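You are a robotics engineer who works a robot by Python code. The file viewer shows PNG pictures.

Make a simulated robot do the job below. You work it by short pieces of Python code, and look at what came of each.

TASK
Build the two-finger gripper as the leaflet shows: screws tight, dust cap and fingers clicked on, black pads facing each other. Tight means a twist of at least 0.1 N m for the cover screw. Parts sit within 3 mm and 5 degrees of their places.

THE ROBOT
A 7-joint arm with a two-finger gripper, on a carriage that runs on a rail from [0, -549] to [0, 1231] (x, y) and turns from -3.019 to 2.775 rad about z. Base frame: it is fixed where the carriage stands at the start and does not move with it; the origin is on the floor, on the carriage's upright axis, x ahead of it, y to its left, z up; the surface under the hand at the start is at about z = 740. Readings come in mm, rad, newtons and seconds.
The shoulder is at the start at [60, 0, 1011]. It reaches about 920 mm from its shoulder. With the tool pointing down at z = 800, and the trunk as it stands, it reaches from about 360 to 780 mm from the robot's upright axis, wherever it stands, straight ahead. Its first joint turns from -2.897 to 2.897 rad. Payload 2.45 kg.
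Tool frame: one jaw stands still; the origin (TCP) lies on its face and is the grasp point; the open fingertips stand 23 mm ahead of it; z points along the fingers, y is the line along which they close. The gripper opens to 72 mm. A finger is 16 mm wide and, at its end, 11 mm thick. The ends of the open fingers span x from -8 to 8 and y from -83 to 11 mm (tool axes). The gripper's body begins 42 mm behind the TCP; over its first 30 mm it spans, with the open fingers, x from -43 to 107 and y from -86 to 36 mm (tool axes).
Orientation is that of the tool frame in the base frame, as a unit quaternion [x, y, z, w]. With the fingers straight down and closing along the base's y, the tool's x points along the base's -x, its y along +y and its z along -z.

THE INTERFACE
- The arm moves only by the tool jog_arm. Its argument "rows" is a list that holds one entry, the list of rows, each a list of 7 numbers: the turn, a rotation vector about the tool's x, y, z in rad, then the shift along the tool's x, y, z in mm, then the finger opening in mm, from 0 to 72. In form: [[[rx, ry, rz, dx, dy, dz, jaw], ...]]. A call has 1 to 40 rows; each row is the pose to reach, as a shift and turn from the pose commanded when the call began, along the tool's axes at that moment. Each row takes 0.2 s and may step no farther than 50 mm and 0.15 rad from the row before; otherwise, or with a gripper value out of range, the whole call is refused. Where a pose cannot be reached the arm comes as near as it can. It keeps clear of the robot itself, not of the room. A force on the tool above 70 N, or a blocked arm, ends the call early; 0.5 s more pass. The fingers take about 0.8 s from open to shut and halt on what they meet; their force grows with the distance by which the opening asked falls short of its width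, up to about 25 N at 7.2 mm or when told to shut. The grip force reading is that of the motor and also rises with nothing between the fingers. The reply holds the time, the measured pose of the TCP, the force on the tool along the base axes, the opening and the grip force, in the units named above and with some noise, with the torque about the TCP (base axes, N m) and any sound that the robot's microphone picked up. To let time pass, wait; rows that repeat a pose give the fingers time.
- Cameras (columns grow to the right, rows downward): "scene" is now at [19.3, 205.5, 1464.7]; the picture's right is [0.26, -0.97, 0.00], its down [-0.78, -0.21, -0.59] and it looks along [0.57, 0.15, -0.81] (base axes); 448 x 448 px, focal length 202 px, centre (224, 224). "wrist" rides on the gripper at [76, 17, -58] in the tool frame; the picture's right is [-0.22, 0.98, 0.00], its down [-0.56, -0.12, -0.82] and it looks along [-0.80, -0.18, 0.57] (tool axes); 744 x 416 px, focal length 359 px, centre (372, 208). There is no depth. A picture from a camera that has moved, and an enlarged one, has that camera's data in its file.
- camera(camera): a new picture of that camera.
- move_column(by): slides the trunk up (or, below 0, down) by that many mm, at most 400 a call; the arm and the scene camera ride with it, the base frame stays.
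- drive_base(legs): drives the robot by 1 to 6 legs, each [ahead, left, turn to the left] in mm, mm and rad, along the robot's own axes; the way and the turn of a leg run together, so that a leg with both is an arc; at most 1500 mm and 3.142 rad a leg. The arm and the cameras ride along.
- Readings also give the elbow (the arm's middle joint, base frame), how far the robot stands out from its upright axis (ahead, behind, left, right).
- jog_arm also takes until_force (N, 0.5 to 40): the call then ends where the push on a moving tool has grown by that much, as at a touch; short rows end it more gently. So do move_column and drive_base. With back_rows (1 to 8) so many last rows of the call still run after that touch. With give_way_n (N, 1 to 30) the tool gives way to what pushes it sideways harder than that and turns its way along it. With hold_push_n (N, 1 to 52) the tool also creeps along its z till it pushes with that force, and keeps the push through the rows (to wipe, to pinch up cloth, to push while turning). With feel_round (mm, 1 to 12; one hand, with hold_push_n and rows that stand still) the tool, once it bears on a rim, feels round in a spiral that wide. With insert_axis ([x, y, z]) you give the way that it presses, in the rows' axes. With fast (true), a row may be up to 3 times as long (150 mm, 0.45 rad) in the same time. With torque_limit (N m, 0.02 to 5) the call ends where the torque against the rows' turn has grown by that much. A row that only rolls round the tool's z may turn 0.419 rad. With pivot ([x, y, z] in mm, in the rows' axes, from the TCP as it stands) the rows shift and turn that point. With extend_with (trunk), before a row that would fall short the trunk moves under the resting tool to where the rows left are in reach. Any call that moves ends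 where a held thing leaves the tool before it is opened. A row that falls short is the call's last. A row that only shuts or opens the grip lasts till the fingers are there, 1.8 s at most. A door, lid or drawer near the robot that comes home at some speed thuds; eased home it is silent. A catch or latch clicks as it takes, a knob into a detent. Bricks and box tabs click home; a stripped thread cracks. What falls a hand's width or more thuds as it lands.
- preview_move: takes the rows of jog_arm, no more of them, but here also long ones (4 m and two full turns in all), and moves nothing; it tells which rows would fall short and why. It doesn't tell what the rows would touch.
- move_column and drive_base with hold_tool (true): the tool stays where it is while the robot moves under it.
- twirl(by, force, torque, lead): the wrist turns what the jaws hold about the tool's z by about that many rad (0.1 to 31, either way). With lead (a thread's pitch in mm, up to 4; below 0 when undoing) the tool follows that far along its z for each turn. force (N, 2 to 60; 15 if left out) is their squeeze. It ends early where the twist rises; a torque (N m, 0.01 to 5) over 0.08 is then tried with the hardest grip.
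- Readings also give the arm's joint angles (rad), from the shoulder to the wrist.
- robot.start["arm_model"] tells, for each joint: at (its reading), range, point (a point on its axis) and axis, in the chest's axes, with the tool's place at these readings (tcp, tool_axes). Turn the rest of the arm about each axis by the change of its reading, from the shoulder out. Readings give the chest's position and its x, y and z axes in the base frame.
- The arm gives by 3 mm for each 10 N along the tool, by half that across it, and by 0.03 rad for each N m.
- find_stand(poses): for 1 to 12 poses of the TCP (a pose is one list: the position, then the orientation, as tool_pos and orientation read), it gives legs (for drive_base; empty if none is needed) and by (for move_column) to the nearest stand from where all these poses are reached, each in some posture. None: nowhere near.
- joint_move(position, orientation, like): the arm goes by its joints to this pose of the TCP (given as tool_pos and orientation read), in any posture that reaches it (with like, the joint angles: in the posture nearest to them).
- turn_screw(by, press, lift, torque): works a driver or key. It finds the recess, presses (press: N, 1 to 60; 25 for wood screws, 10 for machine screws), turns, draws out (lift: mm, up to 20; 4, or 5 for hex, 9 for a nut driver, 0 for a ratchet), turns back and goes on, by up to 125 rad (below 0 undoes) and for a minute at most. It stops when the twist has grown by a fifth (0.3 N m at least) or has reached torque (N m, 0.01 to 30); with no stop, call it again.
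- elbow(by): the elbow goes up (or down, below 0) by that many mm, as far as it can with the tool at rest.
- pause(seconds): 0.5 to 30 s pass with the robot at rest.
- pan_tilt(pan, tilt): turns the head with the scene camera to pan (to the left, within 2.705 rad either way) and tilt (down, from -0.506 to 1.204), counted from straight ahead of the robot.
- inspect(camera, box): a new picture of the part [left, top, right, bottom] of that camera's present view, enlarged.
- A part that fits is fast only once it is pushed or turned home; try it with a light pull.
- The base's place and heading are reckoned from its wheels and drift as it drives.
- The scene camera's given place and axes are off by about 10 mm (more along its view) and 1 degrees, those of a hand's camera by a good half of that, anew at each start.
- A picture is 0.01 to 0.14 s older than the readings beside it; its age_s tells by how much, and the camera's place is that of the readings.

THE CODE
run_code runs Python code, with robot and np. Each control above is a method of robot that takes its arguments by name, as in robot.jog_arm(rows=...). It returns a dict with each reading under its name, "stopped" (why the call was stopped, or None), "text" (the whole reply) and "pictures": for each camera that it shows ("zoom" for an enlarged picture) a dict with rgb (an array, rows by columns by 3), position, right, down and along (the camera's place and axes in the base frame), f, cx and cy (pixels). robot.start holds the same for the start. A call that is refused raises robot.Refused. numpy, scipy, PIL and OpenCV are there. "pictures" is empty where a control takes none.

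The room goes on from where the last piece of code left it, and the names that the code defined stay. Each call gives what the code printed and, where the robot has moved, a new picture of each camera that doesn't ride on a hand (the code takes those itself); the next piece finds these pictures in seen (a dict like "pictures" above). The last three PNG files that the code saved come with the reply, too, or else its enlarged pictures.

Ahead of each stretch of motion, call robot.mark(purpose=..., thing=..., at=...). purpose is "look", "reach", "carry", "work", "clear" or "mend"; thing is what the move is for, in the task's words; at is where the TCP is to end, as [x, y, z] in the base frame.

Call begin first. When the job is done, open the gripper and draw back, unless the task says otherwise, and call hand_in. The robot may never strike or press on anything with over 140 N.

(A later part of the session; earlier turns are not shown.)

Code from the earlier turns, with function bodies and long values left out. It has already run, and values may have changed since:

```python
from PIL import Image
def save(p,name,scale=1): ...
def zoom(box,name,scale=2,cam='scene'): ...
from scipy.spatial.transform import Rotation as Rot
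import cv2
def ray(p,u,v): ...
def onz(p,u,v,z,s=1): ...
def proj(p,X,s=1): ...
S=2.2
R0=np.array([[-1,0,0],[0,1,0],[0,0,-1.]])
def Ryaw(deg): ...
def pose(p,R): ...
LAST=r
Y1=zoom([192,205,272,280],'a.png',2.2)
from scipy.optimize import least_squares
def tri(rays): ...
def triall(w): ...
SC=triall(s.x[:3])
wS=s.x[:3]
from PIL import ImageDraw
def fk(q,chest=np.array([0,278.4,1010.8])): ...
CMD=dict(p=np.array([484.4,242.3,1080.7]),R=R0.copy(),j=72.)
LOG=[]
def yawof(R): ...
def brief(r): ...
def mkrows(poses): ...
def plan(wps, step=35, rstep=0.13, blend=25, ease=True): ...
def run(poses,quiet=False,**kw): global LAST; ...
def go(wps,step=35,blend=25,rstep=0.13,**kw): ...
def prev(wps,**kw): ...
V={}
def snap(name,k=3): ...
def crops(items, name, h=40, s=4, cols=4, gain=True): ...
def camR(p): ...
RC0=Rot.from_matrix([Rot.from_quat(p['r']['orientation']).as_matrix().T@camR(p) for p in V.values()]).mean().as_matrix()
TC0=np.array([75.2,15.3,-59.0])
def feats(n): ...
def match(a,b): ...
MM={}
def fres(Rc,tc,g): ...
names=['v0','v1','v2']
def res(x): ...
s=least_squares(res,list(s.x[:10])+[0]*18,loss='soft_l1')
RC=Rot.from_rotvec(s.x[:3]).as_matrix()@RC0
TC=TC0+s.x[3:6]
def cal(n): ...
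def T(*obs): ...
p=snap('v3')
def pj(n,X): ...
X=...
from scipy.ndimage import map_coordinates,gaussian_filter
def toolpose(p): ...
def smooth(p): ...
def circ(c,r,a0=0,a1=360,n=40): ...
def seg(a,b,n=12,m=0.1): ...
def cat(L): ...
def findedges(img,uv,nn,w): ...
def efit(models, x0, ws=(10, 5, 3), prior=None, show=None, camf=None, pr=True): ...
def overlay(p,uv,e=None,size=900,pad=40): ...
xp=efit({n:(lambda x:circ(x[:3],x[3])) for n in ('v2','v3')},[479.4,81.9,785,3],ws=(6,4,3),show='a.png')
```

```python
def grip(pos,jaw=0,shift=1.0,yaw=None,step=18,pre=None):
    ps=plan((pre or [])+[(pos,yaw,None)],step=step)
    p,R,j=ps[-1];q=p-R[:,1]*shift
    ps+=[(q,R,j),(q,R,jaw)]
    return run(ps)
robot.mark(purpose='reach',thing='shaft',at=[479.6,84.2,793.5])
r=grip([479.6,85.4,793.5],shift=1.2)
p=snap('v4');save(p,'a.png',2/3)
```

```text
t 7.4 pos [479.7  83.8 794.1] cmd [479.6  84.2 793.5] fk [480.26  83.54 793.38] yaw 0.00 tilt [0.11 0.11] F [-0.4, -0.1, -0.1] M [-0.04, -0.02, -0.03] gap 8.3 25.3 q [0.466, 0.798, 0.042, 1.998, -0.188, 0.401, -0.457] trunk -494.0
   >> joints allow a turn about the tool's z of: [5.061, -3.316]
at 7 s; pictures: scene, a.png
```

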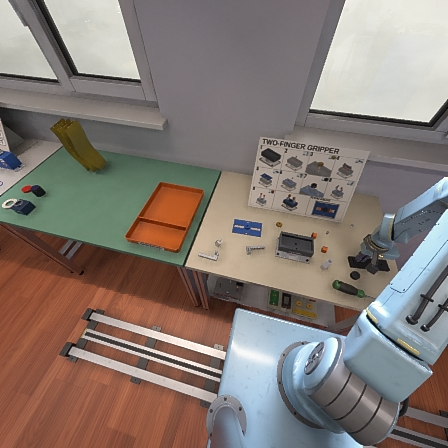

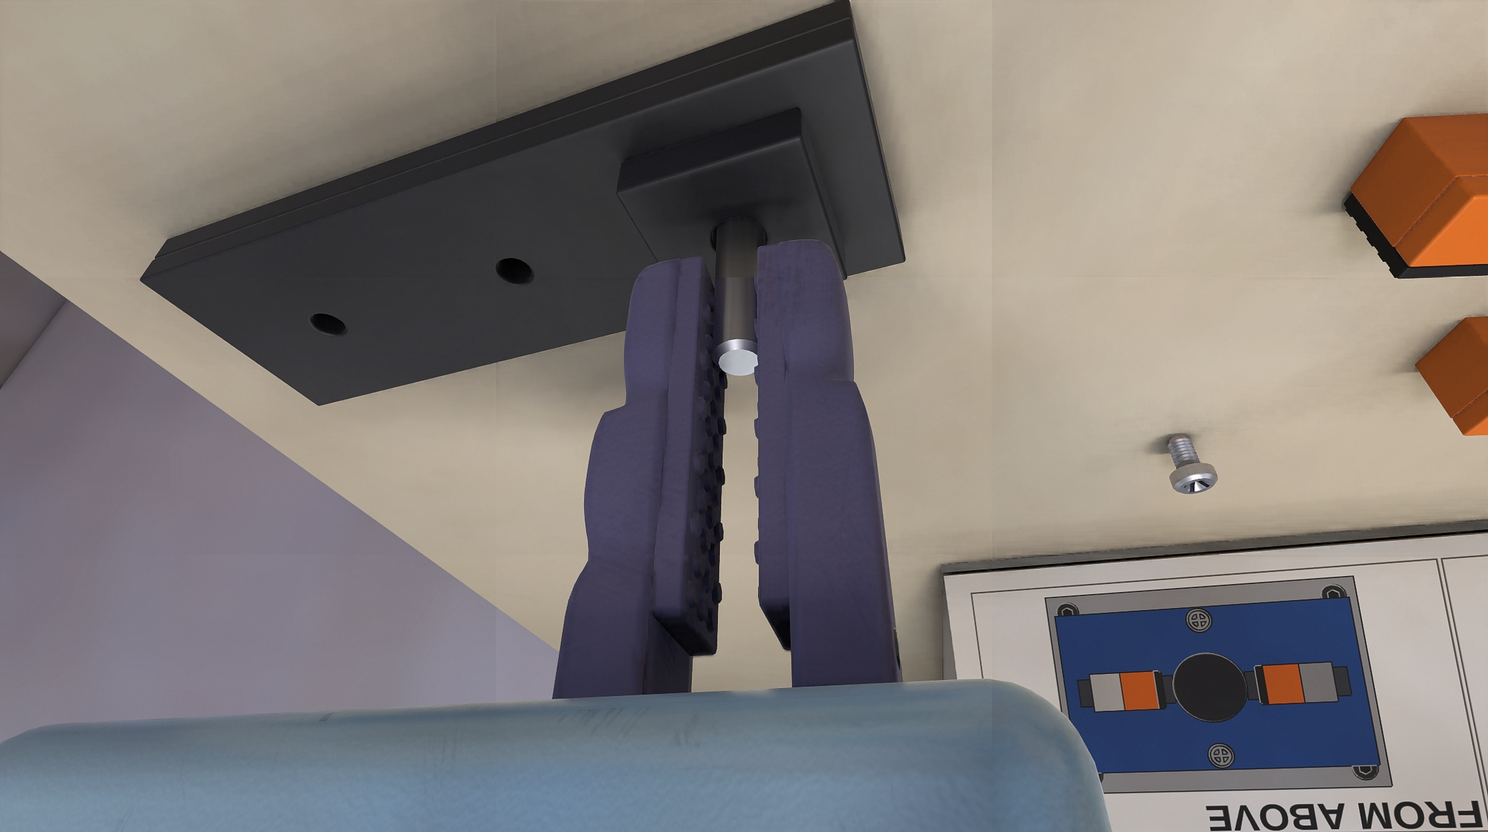

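```python
robot.mark(purpose='carry',thing='shaft',at=[475.5,325.5,828])
r=go([([479.6,84.2,822],None,None)],step=14)
p=snap('v5');save(p,'a.png',2/3)
def tcam(n):
    # camera in a tool-fixed frame with the axes of the base at yaw 0 (x ahead, y to the fixed jaw, z up), origin TCP
    p=V[n];M=R0@RC
    return dict(position=R0@TC,right=M[:,0],down=M[:,1],along=M[:,2],f=p['f'],cx=p['cx'],cy=p['cy'],rgb=p['rgb'])
def cylsil(c0,c1,r,cam,n=12):
    c0=np.array(c0,float);c1=np.array(c1,float);a=(c1-c0)/np.linalg.norm(c1-c0);d=cam-c0;d-=a*(d@a);L=np.linalg.norm(d);d/=L;e=np.cross(a,d);cs=r/L;sn=np.sqrt(1-cs*cs)
    return [seg(c0+r*(cs*d+s*sn*e),c1+r*(cs*d+s*sn*e),n) for s in (1,-1)]
efit({'v5':lambda x:circ(x,3,130,400)},[0,-4,-7.5],camf=tcam,show='b.png',ws=(10,4,3))
```

```text
t 8.5 pos [480.4  85.4 822.1] cmd [479.6  84.2 822. ] fk [479.46  84.   821.52] yaw 0.00 tilt [0.11 0.11] F [0.0, 0.2, -0.8] M [0.03, -0.03, -0.01] gap 8.3 25.0 q [0.471, 0.735, 0.049, 2.005, -0.201, 0.468, -0.478] trunk -494.0
   >> joints allow a turn about the tool's z of: [5.76, -3.316]
fit [ 0.16 -3.59 -7.85] sd [0.72 0.19 0.62] med|res| 0.12 n 40
at 9 s; pictures: scene, a.png, b.png
```

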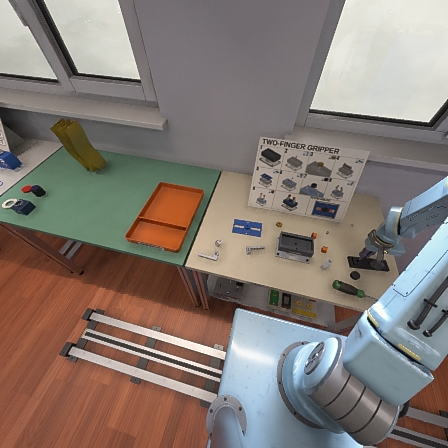

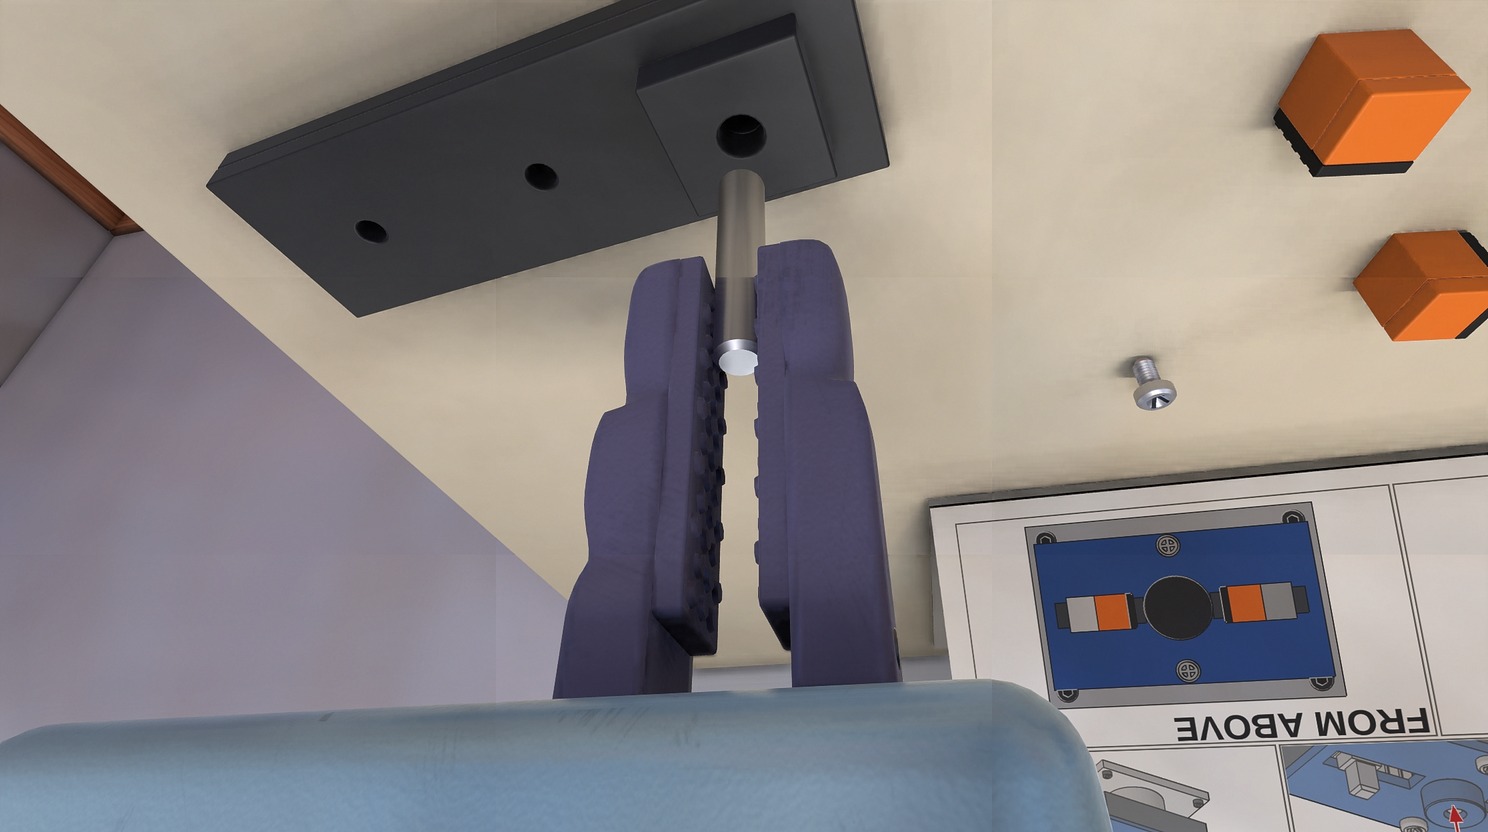

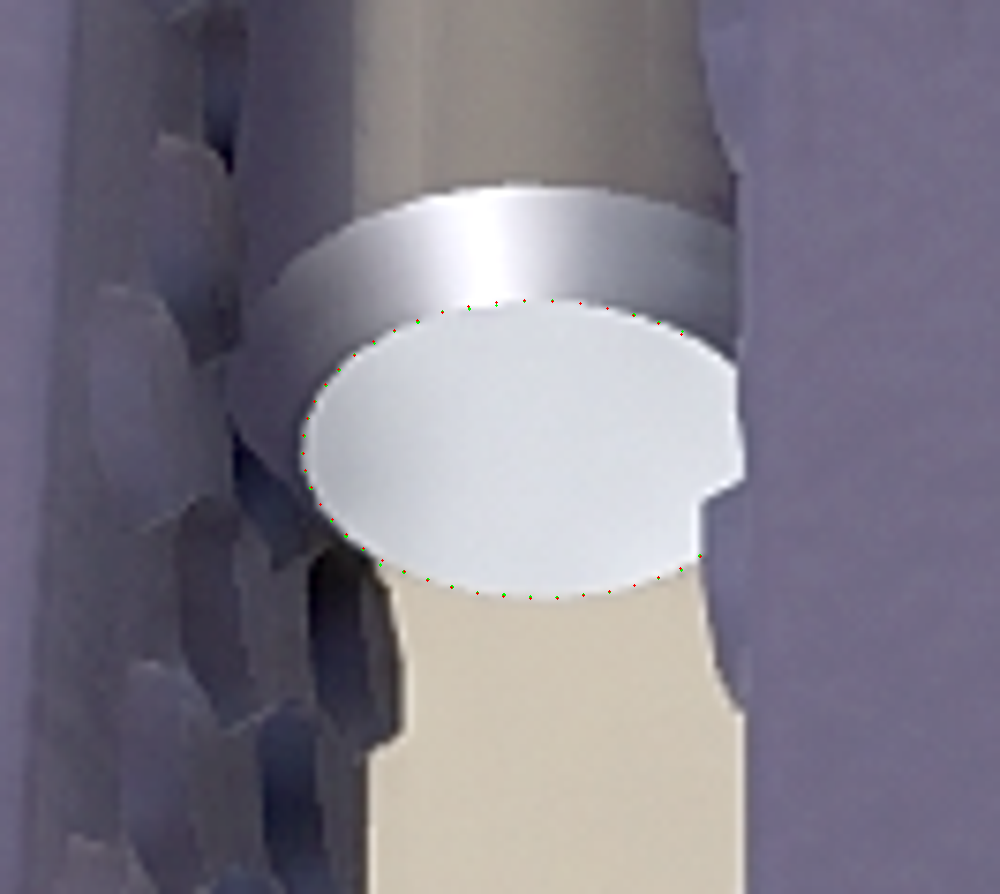

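```python
tc=R0@TC
def pinm(x):
    top=np.array([0.16,-3.59,-7.85]);bot=np.array([0.16,x[0],x[1]])
    return cat(cylsil(top+(bot-top)*0.6,bot,4,tc)+[circ(bot,4,100,240,16)])
xpb=efit({'v5':pinm},[-3.6,-46.8],camf=tcam,ws=(14,6,3))
r=go([([479.6,100,865],None,None),([476,250,885],None,None),([475.5,325.5,866],None,None)],blend=50)
p=snap('v6');save(p,'a.png',2/3)
```

```text
fit [ -3.6  -47.82] sd [0.04 0.06] med|res| 0.28 n 40
t 11.0 pos [475.6 326.7 865.3] cmd [475.5 325.5 866. ] fk [475.68 325.61 864.91] yaw 0.00 tilt [0.11 0.11] F [0.3, 0.1, 0.2] M [-0.04, -0.01, 0.02] gap 8.3 24.6 q [-0.105, 0.581, 0.01, 2.154, -0.131, 0.469, 0.005] trunk -494.0
   >> joints allow a turn about the tool's z of: [5.411, -3.84]
at 11 s; pictures: scene, a.png
```

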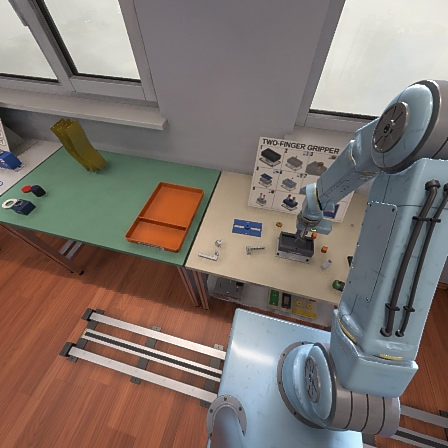

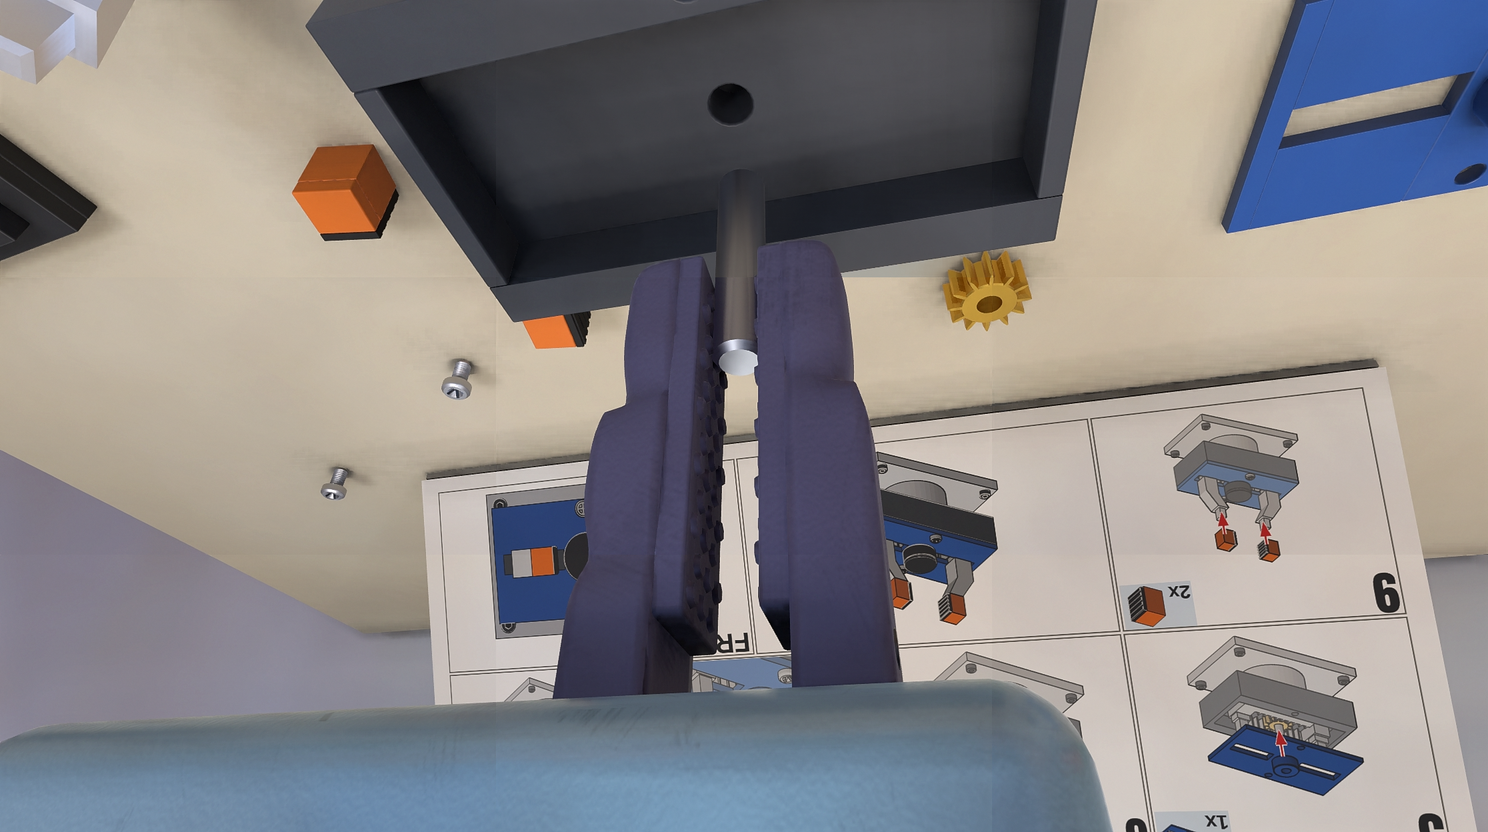

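```python
def place(L,x):
    X,Tn=cat(L);R=Rot.from_euler('z',x[3],degrees=True).as_matrix();return X@R.T+np.array(x[:3]),Tn@R.T
c=cal('v6')
for u,v in [(307,26),(515,321),(1056,239),(1037,197),(508,286),(377,89)]: print(onz(c,u,v,805,2/3))
print(onz(c,730.5,104,792,2/3))
print('s2',T(('v1',833,260),('v6',500,742)),'s1',T(('v5',1733,600),('v6',684,587)),'leafR',T(('v5',1397,760),('v6',632,721)))
def hm(x):
    W,pw,pl,d,r=x[4:9]
    return place([seg((-W,-62,0),(W,-62,0),20),seg((W,-62,0),(W,-35,0),8),seg((W,15,0),(W,62,0),12),seg((W,62,0),(-12,62,0),16),
      seg((-pw,-pl,0),(-pw,0,0),14),seg((pw,18,0),(pw,pl,0),10),seg((pw,-pl,0),(pw,-28,0),8),seg((pw,pl,0),(-12,pl,0),10),seg((pw,-pl,0),(-pw,-pl,0),10),seg((pw,5,-d),(pw,pl,-d),10),seg((pw,-50,-d),(pw,-15,-d),10),circ((0,0,-d),r)],x)
```

```text
[439.39 258.08 805.  ]
[510.97 258.6  805.  ]
[511.15 382.74 805.  ]
[499.06 377.58 805.  ]
[499.85 262.47 805.  ]
[451.37 262.54 805.  ]
[474.6  320.28 792.  ]
s2 (array([655.83,  79.  , 753.99]), 0.09) s1 (array([593.  , 181.57, 753.62]), 0.19) leafR (array([665.44, 118.05, 744.9 ]), 0.5)
at 11 s; pictures: none, as the robot has not moved
```

```python
xh6=efit({'v6':hm},[475.2,320.5,805,0,36,24,57.3,13,4.6],ws=(10,5,3),show='a.png')
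P6=toolpose(V['v6'])[0];print(P6,xh6[:3]-P6)
efit({'v6':lambda x:circ((x[0],x[1],xh6[2]-xh6[7]),x[2])},[475,320.4,4.6])
```

```text
fit [474.84 320.3  805.78  -0.03  35.89  24.17  57.27  13.89   4.41] sd [0.05 0.03 0.07 0.04 0.06 0.03 0.06 0.07 0.03] med|res| 0.26 n 168
[475.54 326.   865.09] [ -0.7   -5.71 -59.3 ]
fit [474.86 320.25   4.42] sd [0.04 0.05 0.03] med|res| 0.24 n 40
at 11 s; pictures: a.png
```

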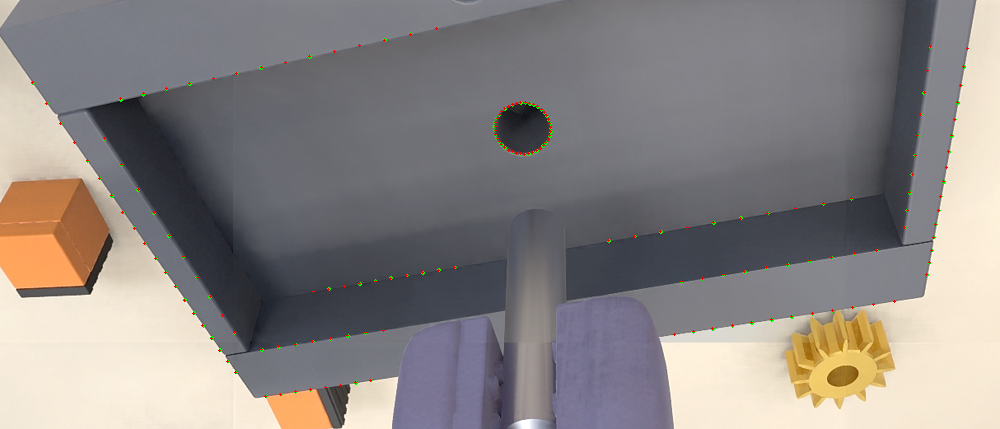

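```python
HD=xh6[4:9].copy()
r=go([([474.6,323.4,844.5],None,None)],step=18)
p=snap('v7');save(p,'a.png',2/3)
def hm7(x):
    W,pw,pl,d,r=HD
    return place([seg((-W,-62,0),(W,-62,0),20),seg((W,-62,0),(W,-35,0),8),seg((W,20,0),(W,62,0),12),seg((W,62,0),(-W,62,0),16),
      seg((-pw,-pl,0),(-pw,pl,0),24),seg((pw,18,0),(pw,pl,0),10),seg((pw,-pl,0),(pw,-28,0),8),seg((pw,pl,0),(-pw,pl,0),10),seg((pw,-pl,0),(-pw,-pl,0),10),seg((-W,-62,0),(-W,30,0),16)],x)
x=efit({'v7':hm7},xh6[:4],show='b.png');P=toolpose(V['v7'])[0];print(P,x[:3]-P)
```

```text
t 12.1 pos [473.5 324.2 843.5] cmd [474.6 323.4 844.5] fk [473.82 323.87 843.74] yaw 0.00 tilt [0.11 0.11] F [-1.0, 0.5, -0.2] M [0.03, -0.02, -0.01] gap 8.3 23.9 q [-0.101, 0.628, 0.01, 2.164, -0.115, 0.405, 0.019] trunk -494.0
   >> joints allow a turn about the tool's z of: [5.411, -3.84]
fit [474.81 319.98 805.71  -0.01] sd [0.04 0.02 0.04 0.04] med|res| 0.31 n 129
[473.79 324.17 843.9 ] [  1.02  -4.19 -38.19]
at 12 s; pictures: scene, a.png, b.png
```

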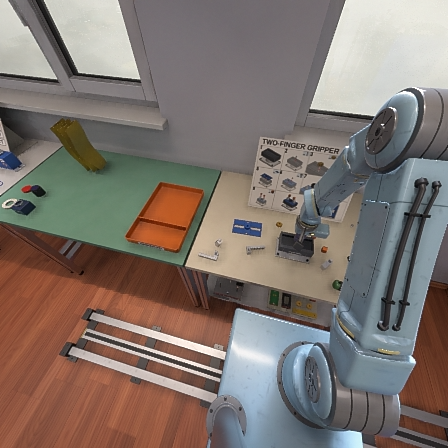

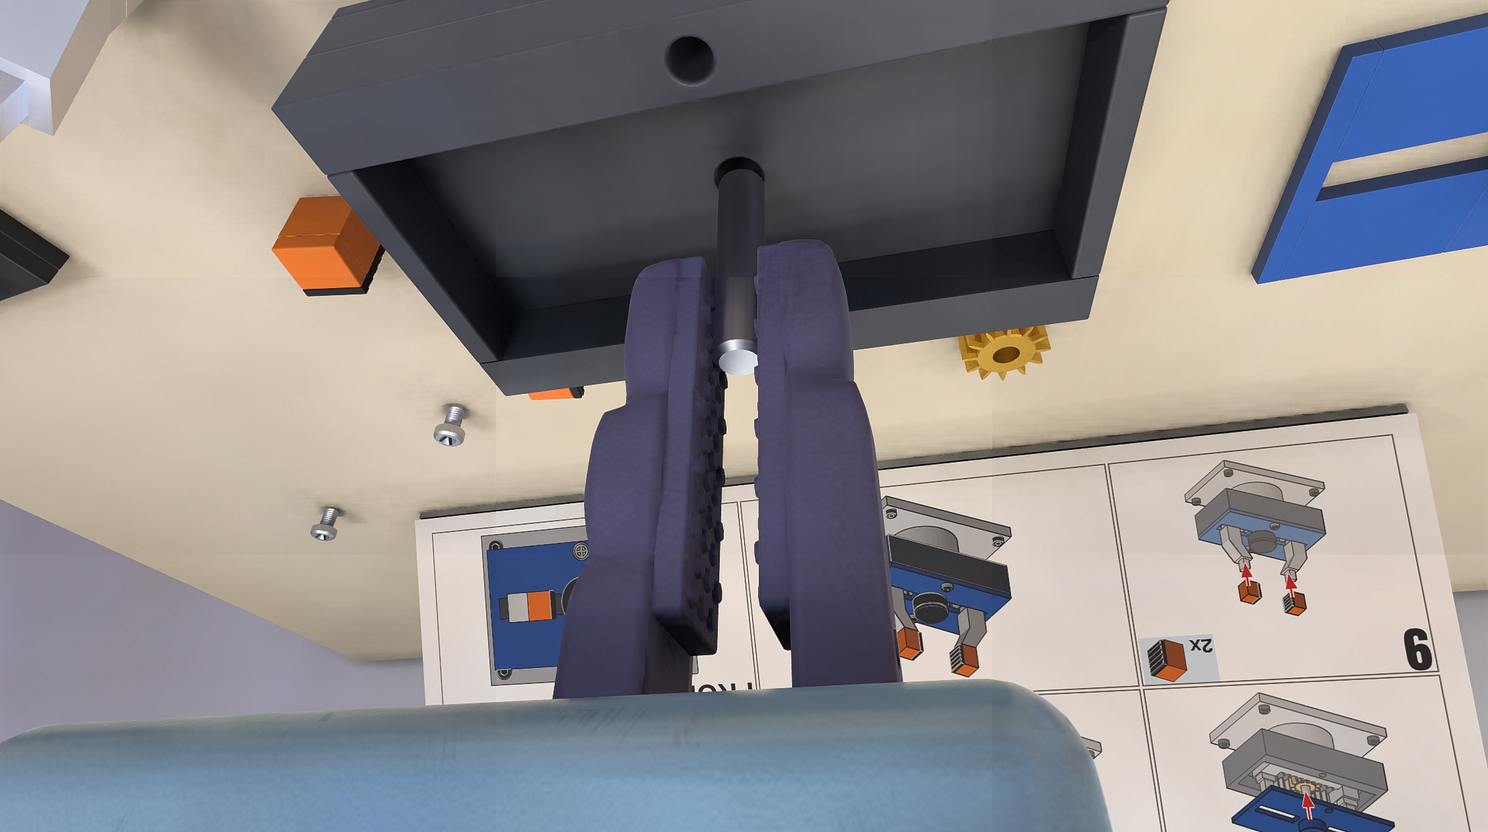

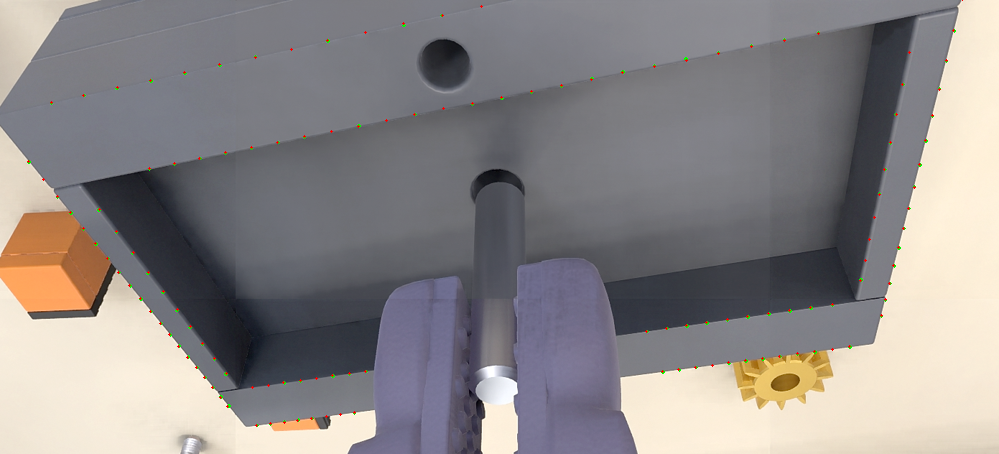

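```python
def push(dxy,dz,f,step=2.5,first=1.5,**kw):
    p=CMD['p']+np.array([dxy[0],dxy[1],-first]);ps=[(p,CMD['R'],CMD['j'])]
    n=int(np.ceil((dz-first)/step))
    for i in range(1,n+1): ps.append((p-np.array([0,0,(dz-first)*i/n]),CMD['R'],CMD['j']))
    return run(ps,until_force=f,**kw)
robot.mark(purpose='work',thing='shaft',at=[475.3,322.7,827])
r=push((0.75,-0.7),21,9)
p=snap('v8');save(p,'a.png',2/3)
x=efit({'v8':hm7},xh6[:4]);P=toolpose(V['v8'])[0];print(P,x[:3]-P)
efit({'v8':lambda x:circ(x,3,130,400)},[0.16,-3.6,-7.85],camf=tcam,ws=(10,4,3),prior=[.2,.5,5])
```

```text
t 14.6 pos [475.9 323.2 826.8] cmd [475.35 322.7  823.5 ] fk [475.25 322.8  827.49] yaw 0.00 tilt [0.11 0.11] F [0.8, -0.3, 0.4] M [0.01, -0.02, -0.01] gap 8.3 25.3 q [-0.099, 0.668, 0.009, 2.161, -0.105, 0.361, 0.028] trunk -494.0
   >> joints allow a turn about the tool's z of: [5.411, -3.84]
   >> stopped in row 9: the force on the tool changed by as much as was asked; the commanded pose now lies on the row's line, as far along as the tool got
STOP/resync: stopped in row 9: the force on the tool changed by as much as was asked; the commanded pose now lies on the row's line, as far along as the tool got
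fit [475.15 320.15 806.01   0.01] sd [0.03 0.02 0.03 0.03] med|res| 0.36 n 133
[475.69 323.21 827.71] [ -0.54  -3.07 -21.7 ]
fit [ 0.14 -3.59 -7.81] sd [0.2  0.06 0.17] med|res| 0.08 n 43
at 15 s; pictures: scene, a.png
```

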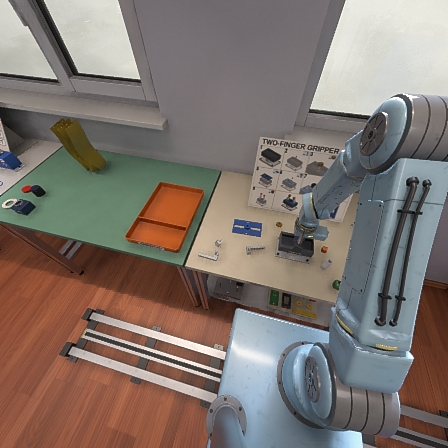

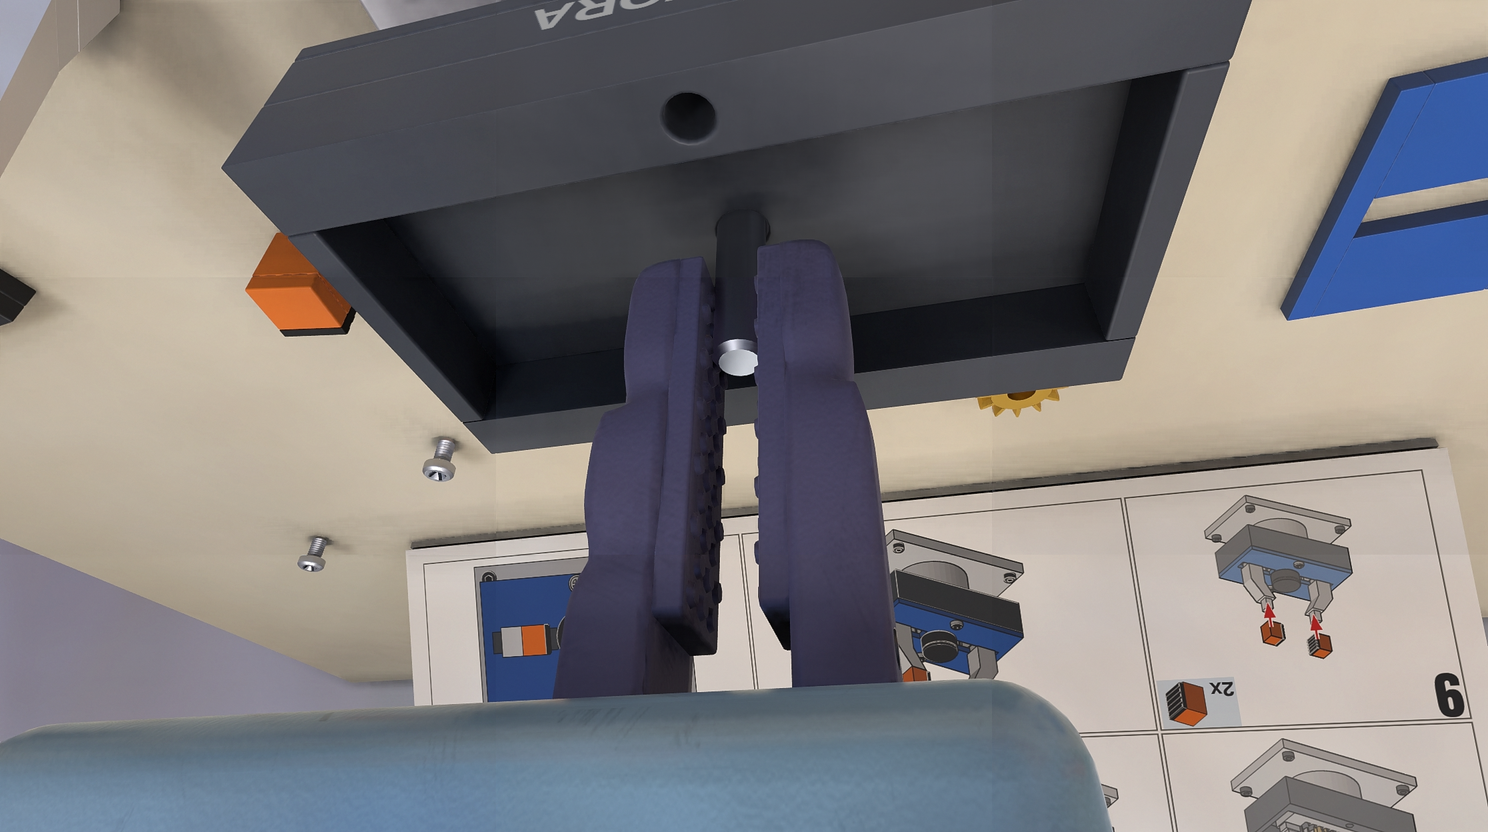

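```python
CMD['p']=np.array([475.35,322.7,827.5])
def run(poses,quiet=False,**kw):
    global LAST
    p0=CMD['p'].copy()
    r=robot.jog_arm(rows=[mkrows(poses)],**kw);LAST=r
    CMD['p'],CMD['R'],CMD['j']=np.array(poses[-1][0],float),poses[-1][1],poses[-1][2]
    if not quiet: brief(r)
    pf=fk(r['joint angles'])[0];pf[2]+=-494-r['trunk travel left (down, up)'][0];m=(np.array(r['tool_pos'])+2*pf)/3
    if 'hold_push_n' in kw or 'give_way_n' in kw: CMD['p']=m;print('resync',m)
    elif r['stopped']:
        pts=[p0]+[np.array(q[0]) for q in poses];best=None
        for i,(a,b) in enumerate(zip(pts[:-1],pts[1:])):
            t=np.clip((m-a)@(b-a)/max(1e-9,(b-a)@(b-a)),0,1);q=a+t*(b-a);d=np.linalg.norm(q-m)
            if best is None or d<best[0]: best=(d,q,i)
        CMD['p']=best[1] if best[0]<2 else m;CMD['R']=poses[best[2]][1];CMD['j']=poses[best[2]][2];print('resync',CMD['p'])
    LOG.append((r,CMD['p'].copy(),CMD['R'].copy()))
    return r
HC=np.array([474.95,320.15,805.85,0.0])
Rs=Rot.from_rotvec(wS).as_matrix()
def scal(p):
    q=dict(p);q.update(right=Rs@p['right'],down=Rs@p['down'],along=Rs@p['along'],position=p['position']+np.array([13.2,7.3,2.7]));return q
y1=scal(Y1);a=onz(y1,298,706,754.5,S);b=onz(y1,75,642,754.5,S);u=(b-a)/np.linalg.norm(b-a);print(a,b,np.linalg.norm(b-a))
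for q in [(97,611),(116,616),(134,621),(153,627),(172,632),(190,636),(209,641),(228,646),(247,651)]:
    d=onz(y1,*q,754.5,S)-a;print(round(d@u,2),round(np.cross(d,u)[2],2))
print(onz(cal('v6'),989*1.5,304*1.5,754),onz(cal('v7'),1006*1.5,354*1.5,754),SC['gear'][0]+[13.2,7.3,2.7])
crops([('v6',1482,440),('v7',1509,520)],'a.png',h=80,s=4,gain=False)
zr=zoom([196,245,222,265],'b.png',2.2)
```

```text
[352.55 603.63 754.5 ] [356.43 678.12 754.5 ] 74.59503820111408
71.91 12.33
65.47 12.47
59.35 12.5
52.82 12.3
46.43 12.44
40.48 12.81
34.12 12.94
27.77 13.07
21.45 13.2
[584.97 382.87 754.  ] [584.14 382.35 754.  ] [587.57 383.46 750.35]
at 15 s; pictures: a.png, b.png
```

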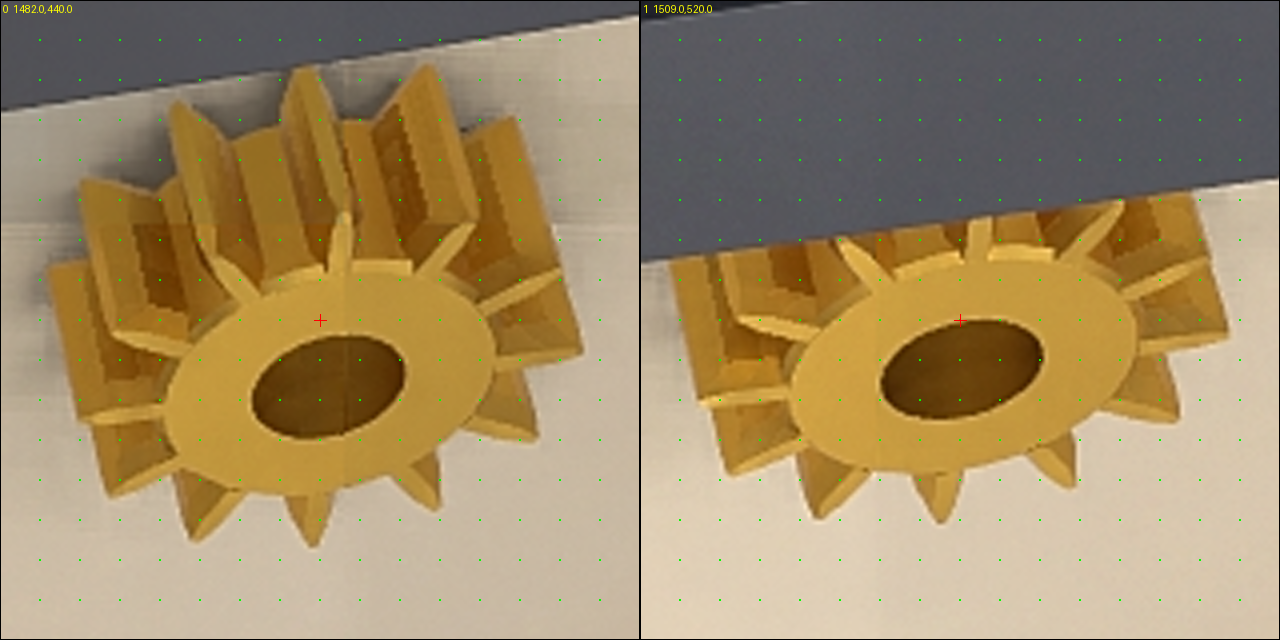

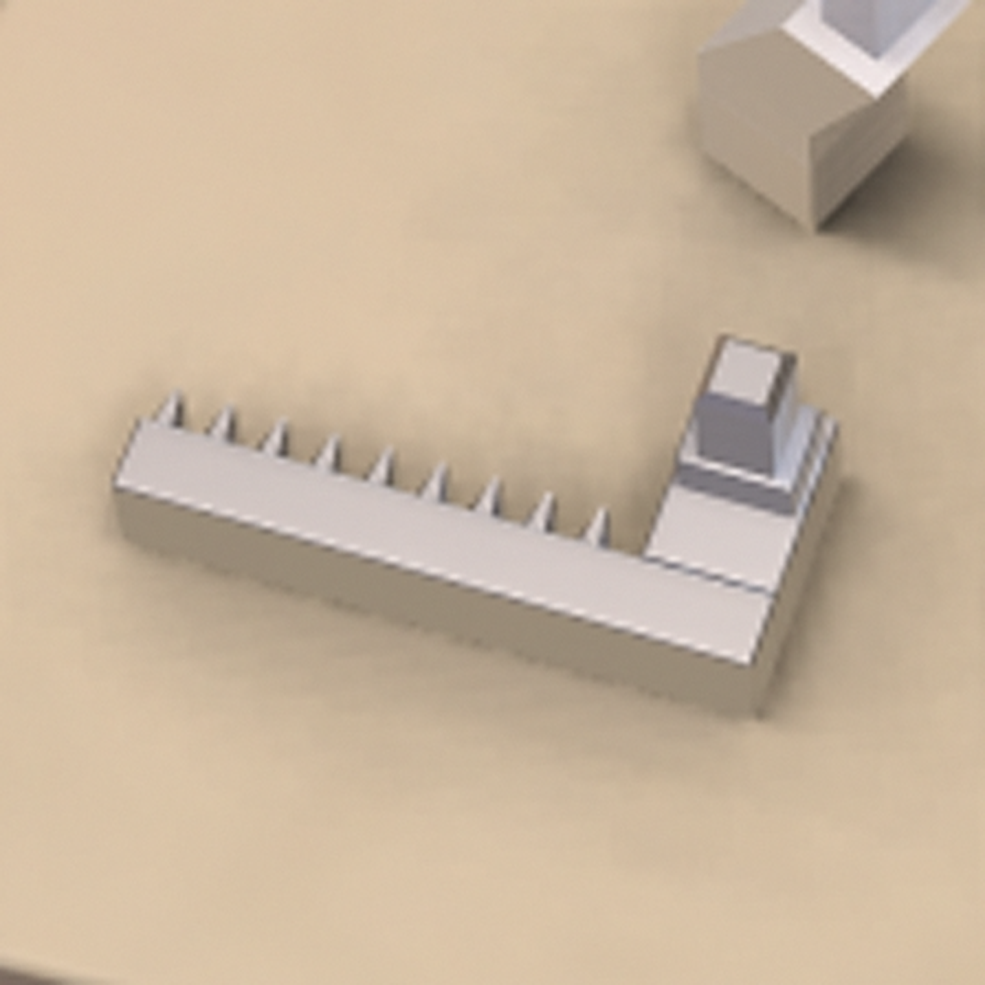

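```python
c=cal('v6')
tips=np.array([onz(c,1482+(u-320)/4,440+(v-320)/4,753.5) for u,v in [(82,419),(580,350),(345,213),(313,546),(112,333),(537,440),(470,224),(194,540),(108,495),(559,270),(214,257),(438,510)]])
g0=tips.mean(0);d=tips-g0;print(g0,np.linalg.norm(d,axis=1),np.degrees(np.arctan2(d[:,1],d[:,0]))%30)
efit({n:(lambda x:circ(x[:3],x[3])) for n in ('v6','v7')},[584.6,382.6,754,4.3],ws=(5,3))
print(T(('v6',1482+(304-320)/4,440+(66-320)/4),('v6',1482+(345-320)/4,440+(213-320)/4)))
for z in (741,742,743): print(onz(c,1482+(304-320)/4,440+(66-320)/4,z),tips[2])
print('leaflet',T(('v1',2050,30),('v6',2078,551)),T(('v1',2050,30),('v8',2172,672)))
print('leaf top',T(('v0',818/1.4,429/1.4),('v1',998,968)))
```

```text
[585.79 383.1  753.5 ] [13.4  13.46 13.49 13.5  13.71 13.7  13.11 13.42 13.53 13.5  13.36 13.63] [29.2   0.59 29.64 29.86  0.15 29.9  29.38 29.33 29.03  0.01 29.73  0.16]
fit [590.07 383.89 749.75   4.19] sd [0.92 0.24 0.77 0.06] med|res| 0.43 n 80
(array([397.  , 340.37, 923.65]), 0.0)
[573.27 383.41 741.  ] [572.3  383.19 753.5 ]
[572.31 383.17 742.  ] [572.3  383.19 753.5 ]
[571.34 382.93 743.  ] [572.3  383.19 753.5 ]
leaflet (array([661.25, 537.11, 746.26]), 0.06) (array([661.24, 537.17, 746.26]), 0.01)
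leaf top (array([ 610.46,  188.07, 1071.87]), 0.14)
at 15 s; pictures: none, as the robot has not moved
```

```python
def ty(yaw): return Ryaw(yaw)[:,1]
def tx(yaw): return -Ryaw(yaw)[:,0]
G=np.array([585.5,383,0.]);tg=G+ty(-15)*14.2
robot.mark(purpose='clear',thing='shaft',at=[475.4,324,855])
p0=CMD['p'].copy()
def release(j,side=1.0):
    return [(CMD['p'].copy(),CMD['R'],j)],CMD['p']+CMD['R'][:,1]*side
r=run([(p0,CMD['R'],20)],quiet=True)
robot.mark(purpose='reach',thing='pinion',at=list(tg+[0,0,767]))
r=go([(p0+[0,1.5,8],None,None),(p0+[0,2,40],None,40),(tg+[-15,-5,855],-12,None),(tg+[0,0,797],-15,None)],blend=22)
p=snap('v9');save(p,'a.png',2/3)
```

```text
t 17.3 pos [590.  396.5 795.5] cmd [589.18 396.72 797.  ] fk [590.4  394.88 796.75] yaw -15.17 tilt [0. 0.] F [-0.4, 0.1, -0.3] M [0.0, -0.01, -0.02] gap 39.7 0.0 q [-0.26, 0.897, -0.065, 1.695, -0.068, 0.641, 0.237] trunk -494.0
   >> joints allow a turn about the tool's z of: [4.538, -4.014]
at 17 s; pictures: scene, a.png
```

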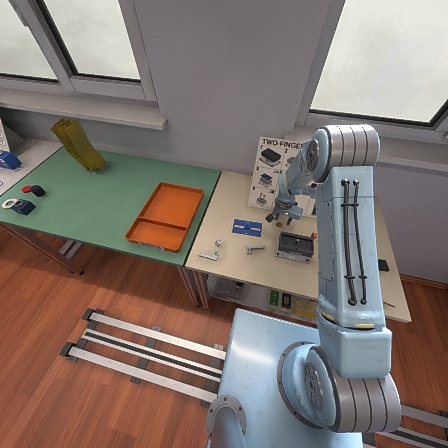

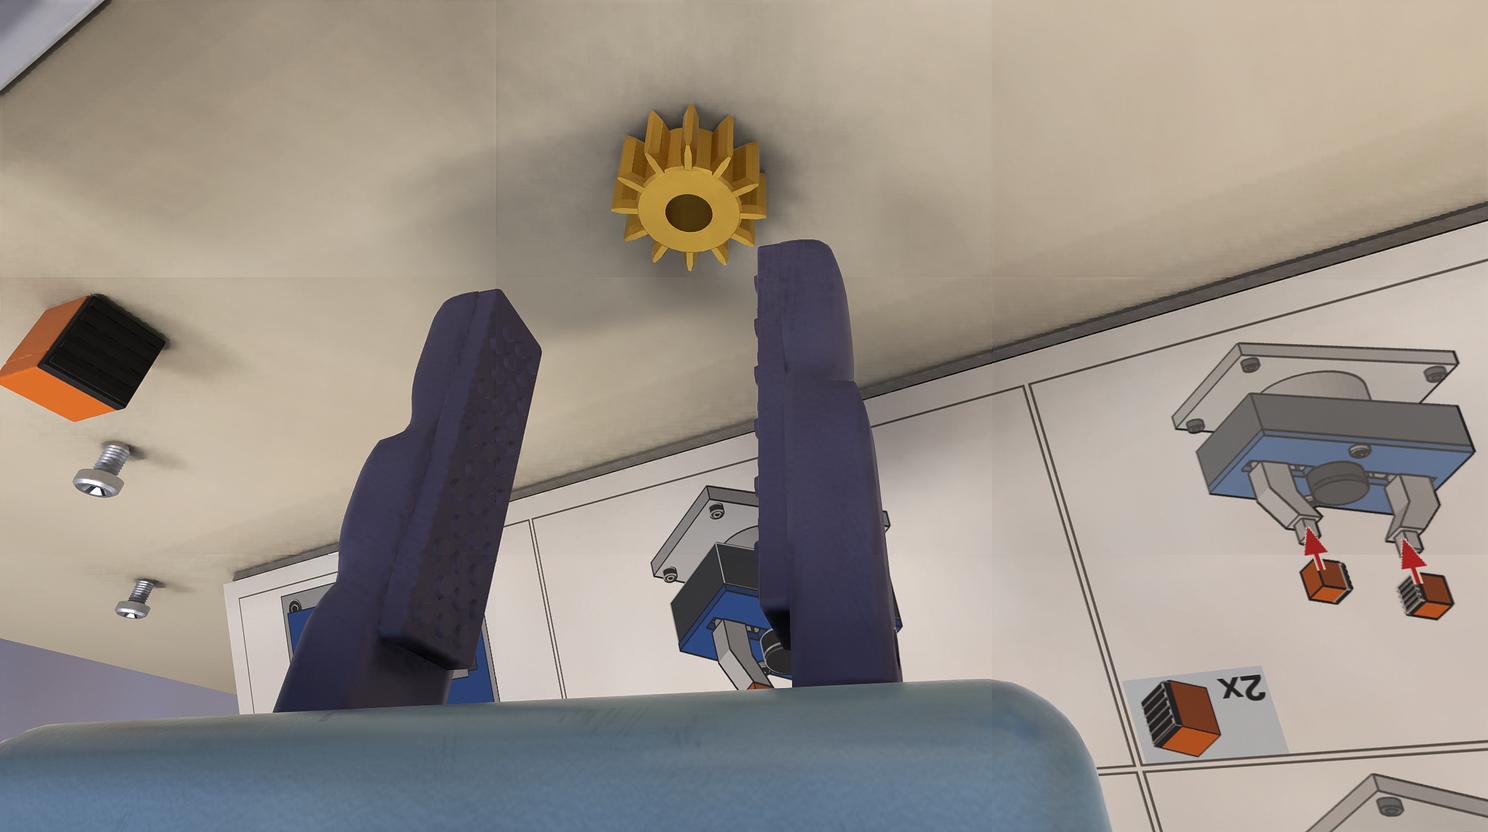

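```python
print(T(('v6',1484,456.7),('v7',1509.5,532.5),('v9',1033.5,319.5)),T(('v6',1478,376.5),('v9',980,165)))
print(toolpose(V['v9'])[0],V['v9']['position']-camR(V['v9'])@RC0.T@TC0)
x=efit({'v9':lambda x:circ((x[0],x[1],754),x[2])},[585,382.5,4.3],show='a.png')
x2=efit({'v9':lambda x:circ((x[0],x[1],754),x[2],-110,60)},[x[0],x[1],9.2])
c=cal('v9')
tips=np.array([onz(c,u*1.5,v*1.5,753) for u,v in [(611,209.5),(767,216),(688,146),(689.5,271),(651,153),(727,265),(725,155),(652,264),(619,177),(759,181)]])
g0=tips[:8].mean(0);d=tips-g0;print(g0,np.linalg.norm(d,axis=1),(np.degrees(np.arctan2(d[:,1],d[:,0]))+15)%30-15)
def rel(n,X):
    P,R=toolpose(V[n]);return R0@R.T@(np.array(X[:3])-P)
print(rel('v9',[x[0],x[1],754]))
```

```text
(array([587.19, 383.14, 752.34]), 0.55) (array([573.57, 383.42, 740.81]), 0.13)
[590.37 395.83 796.57] [590.69 397.08 797.27]
fit [586.58 383.54   4.09] sd [0.03 0.03 0.02] med|res| 0.03 n 40
fit [586.56 383.55   8.8 ] sd [0.08 0.06 0.06] med|res| 0.16 n 40
[587.21 383.1  753.  ] [13.65 13.78 13.46 13.69 13.28 13.72 13.54 14.23 13.54 14.01] [-0.59  0.68 -0.23 -0.42 -3.27  0.87  3.49 -0.34 -0.98  1.89]
[ -0.48 -12.85 -42.57]
at 17 s; pictures: a.png
```

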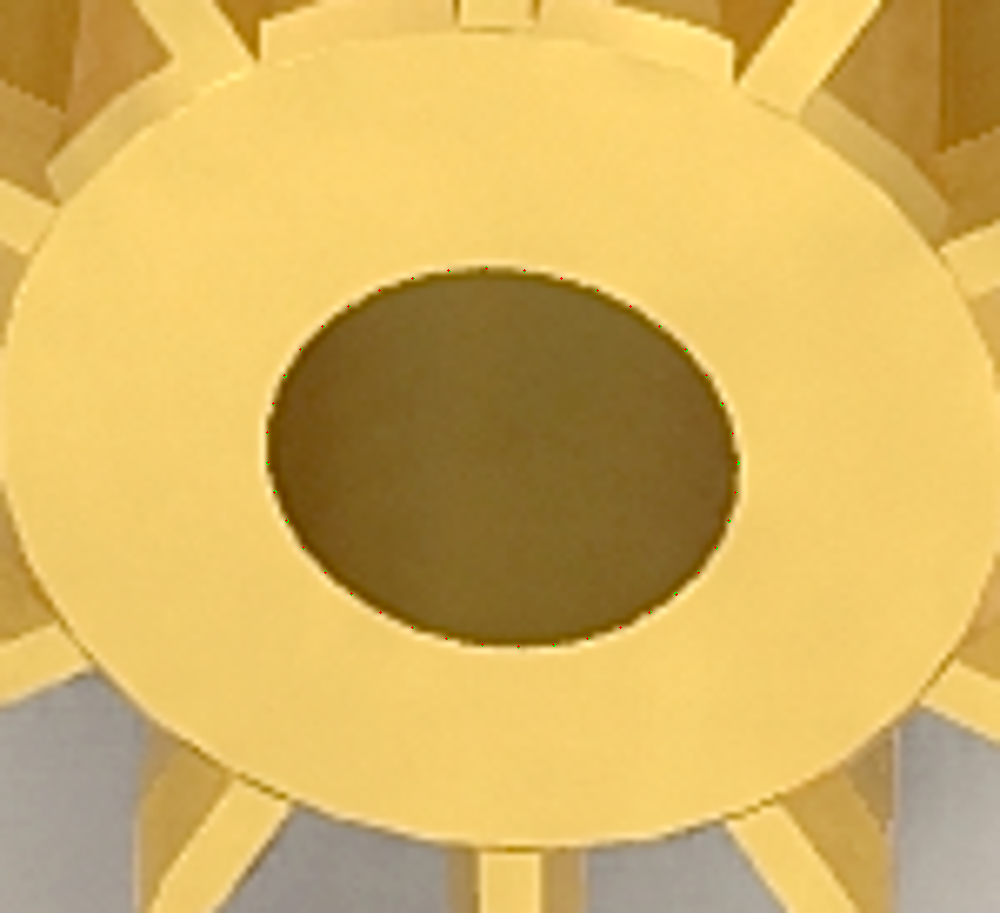

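```python
tg=CMD['p']+ty(-15)*1.5+tx(-15)*0.4;tg[2]=766.6
r=grip(tg,shift=0.5)
p=snap('v10');save(p,'a.png',2/3)
x=efit({'v10':lambda x:circ(x,4.15)},[0,-13.2,-13.7],camf=tcam,ws=(14,6,3),show='b.png')
if 25<r['finger_gap']<29:
    robot.mark(purpose='carry',thing='pinion',at=list(HC[:3]*[1,1,0]+ty(-15)*13.2+[0,0,817]))
    th=HC[:3]*[1,1,0]+ty(-15)*13.1
    r=go([(tg+[0,0,55],None,None),(tg*[1,1,0]+[-25,-12,872],None,None),(th+[15,8,872],None,None),(th+[0,0,853],None,None)],blend=30)
    p=snap('v11');save(p,'c.png',2/3)
```

```text
t 19.0 pos [589.2 397.3 766.7] cmd [589.82 397.58 766.6 ] fk [590.91 396.77 767.13] yaw -15.17 tilt [0.02 0.11] F [0.2, -0.8, -0.6] M [0.04, 0.02, 0.01] gap 25.9 25.1 q [-0.258, 0.956, -0.058, 1.682, -0.049, 0.585, 0.251] trunk -494.0
   >> joints allow a turn about the tool's z of: [4.014, -4.014]
fit [  0.86 -12.73 -14.19] sd [0.39 0.14 0.36] med|res| 0.06 n 40
t 21.0 pos [477.9 333.  852.6] cmd [478.34 332.8  853.  ] fk [478.52 332.1  852.79] yaw -15.17 tilt [0.02 0.11] F [-0.1, 0.2, -0.2] M [0.01, -0.01, 0.02] gap 25.9 24.8 q [-0.171, 0.614, -0.056, 2.145, -0.021, 0.443, 0.192] trunk -494.0
   >> joints allow a turn about the tool's z of: [5.061, -4.189]
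at 21 s; pictures: scene, a.png, b.png, c.png
```

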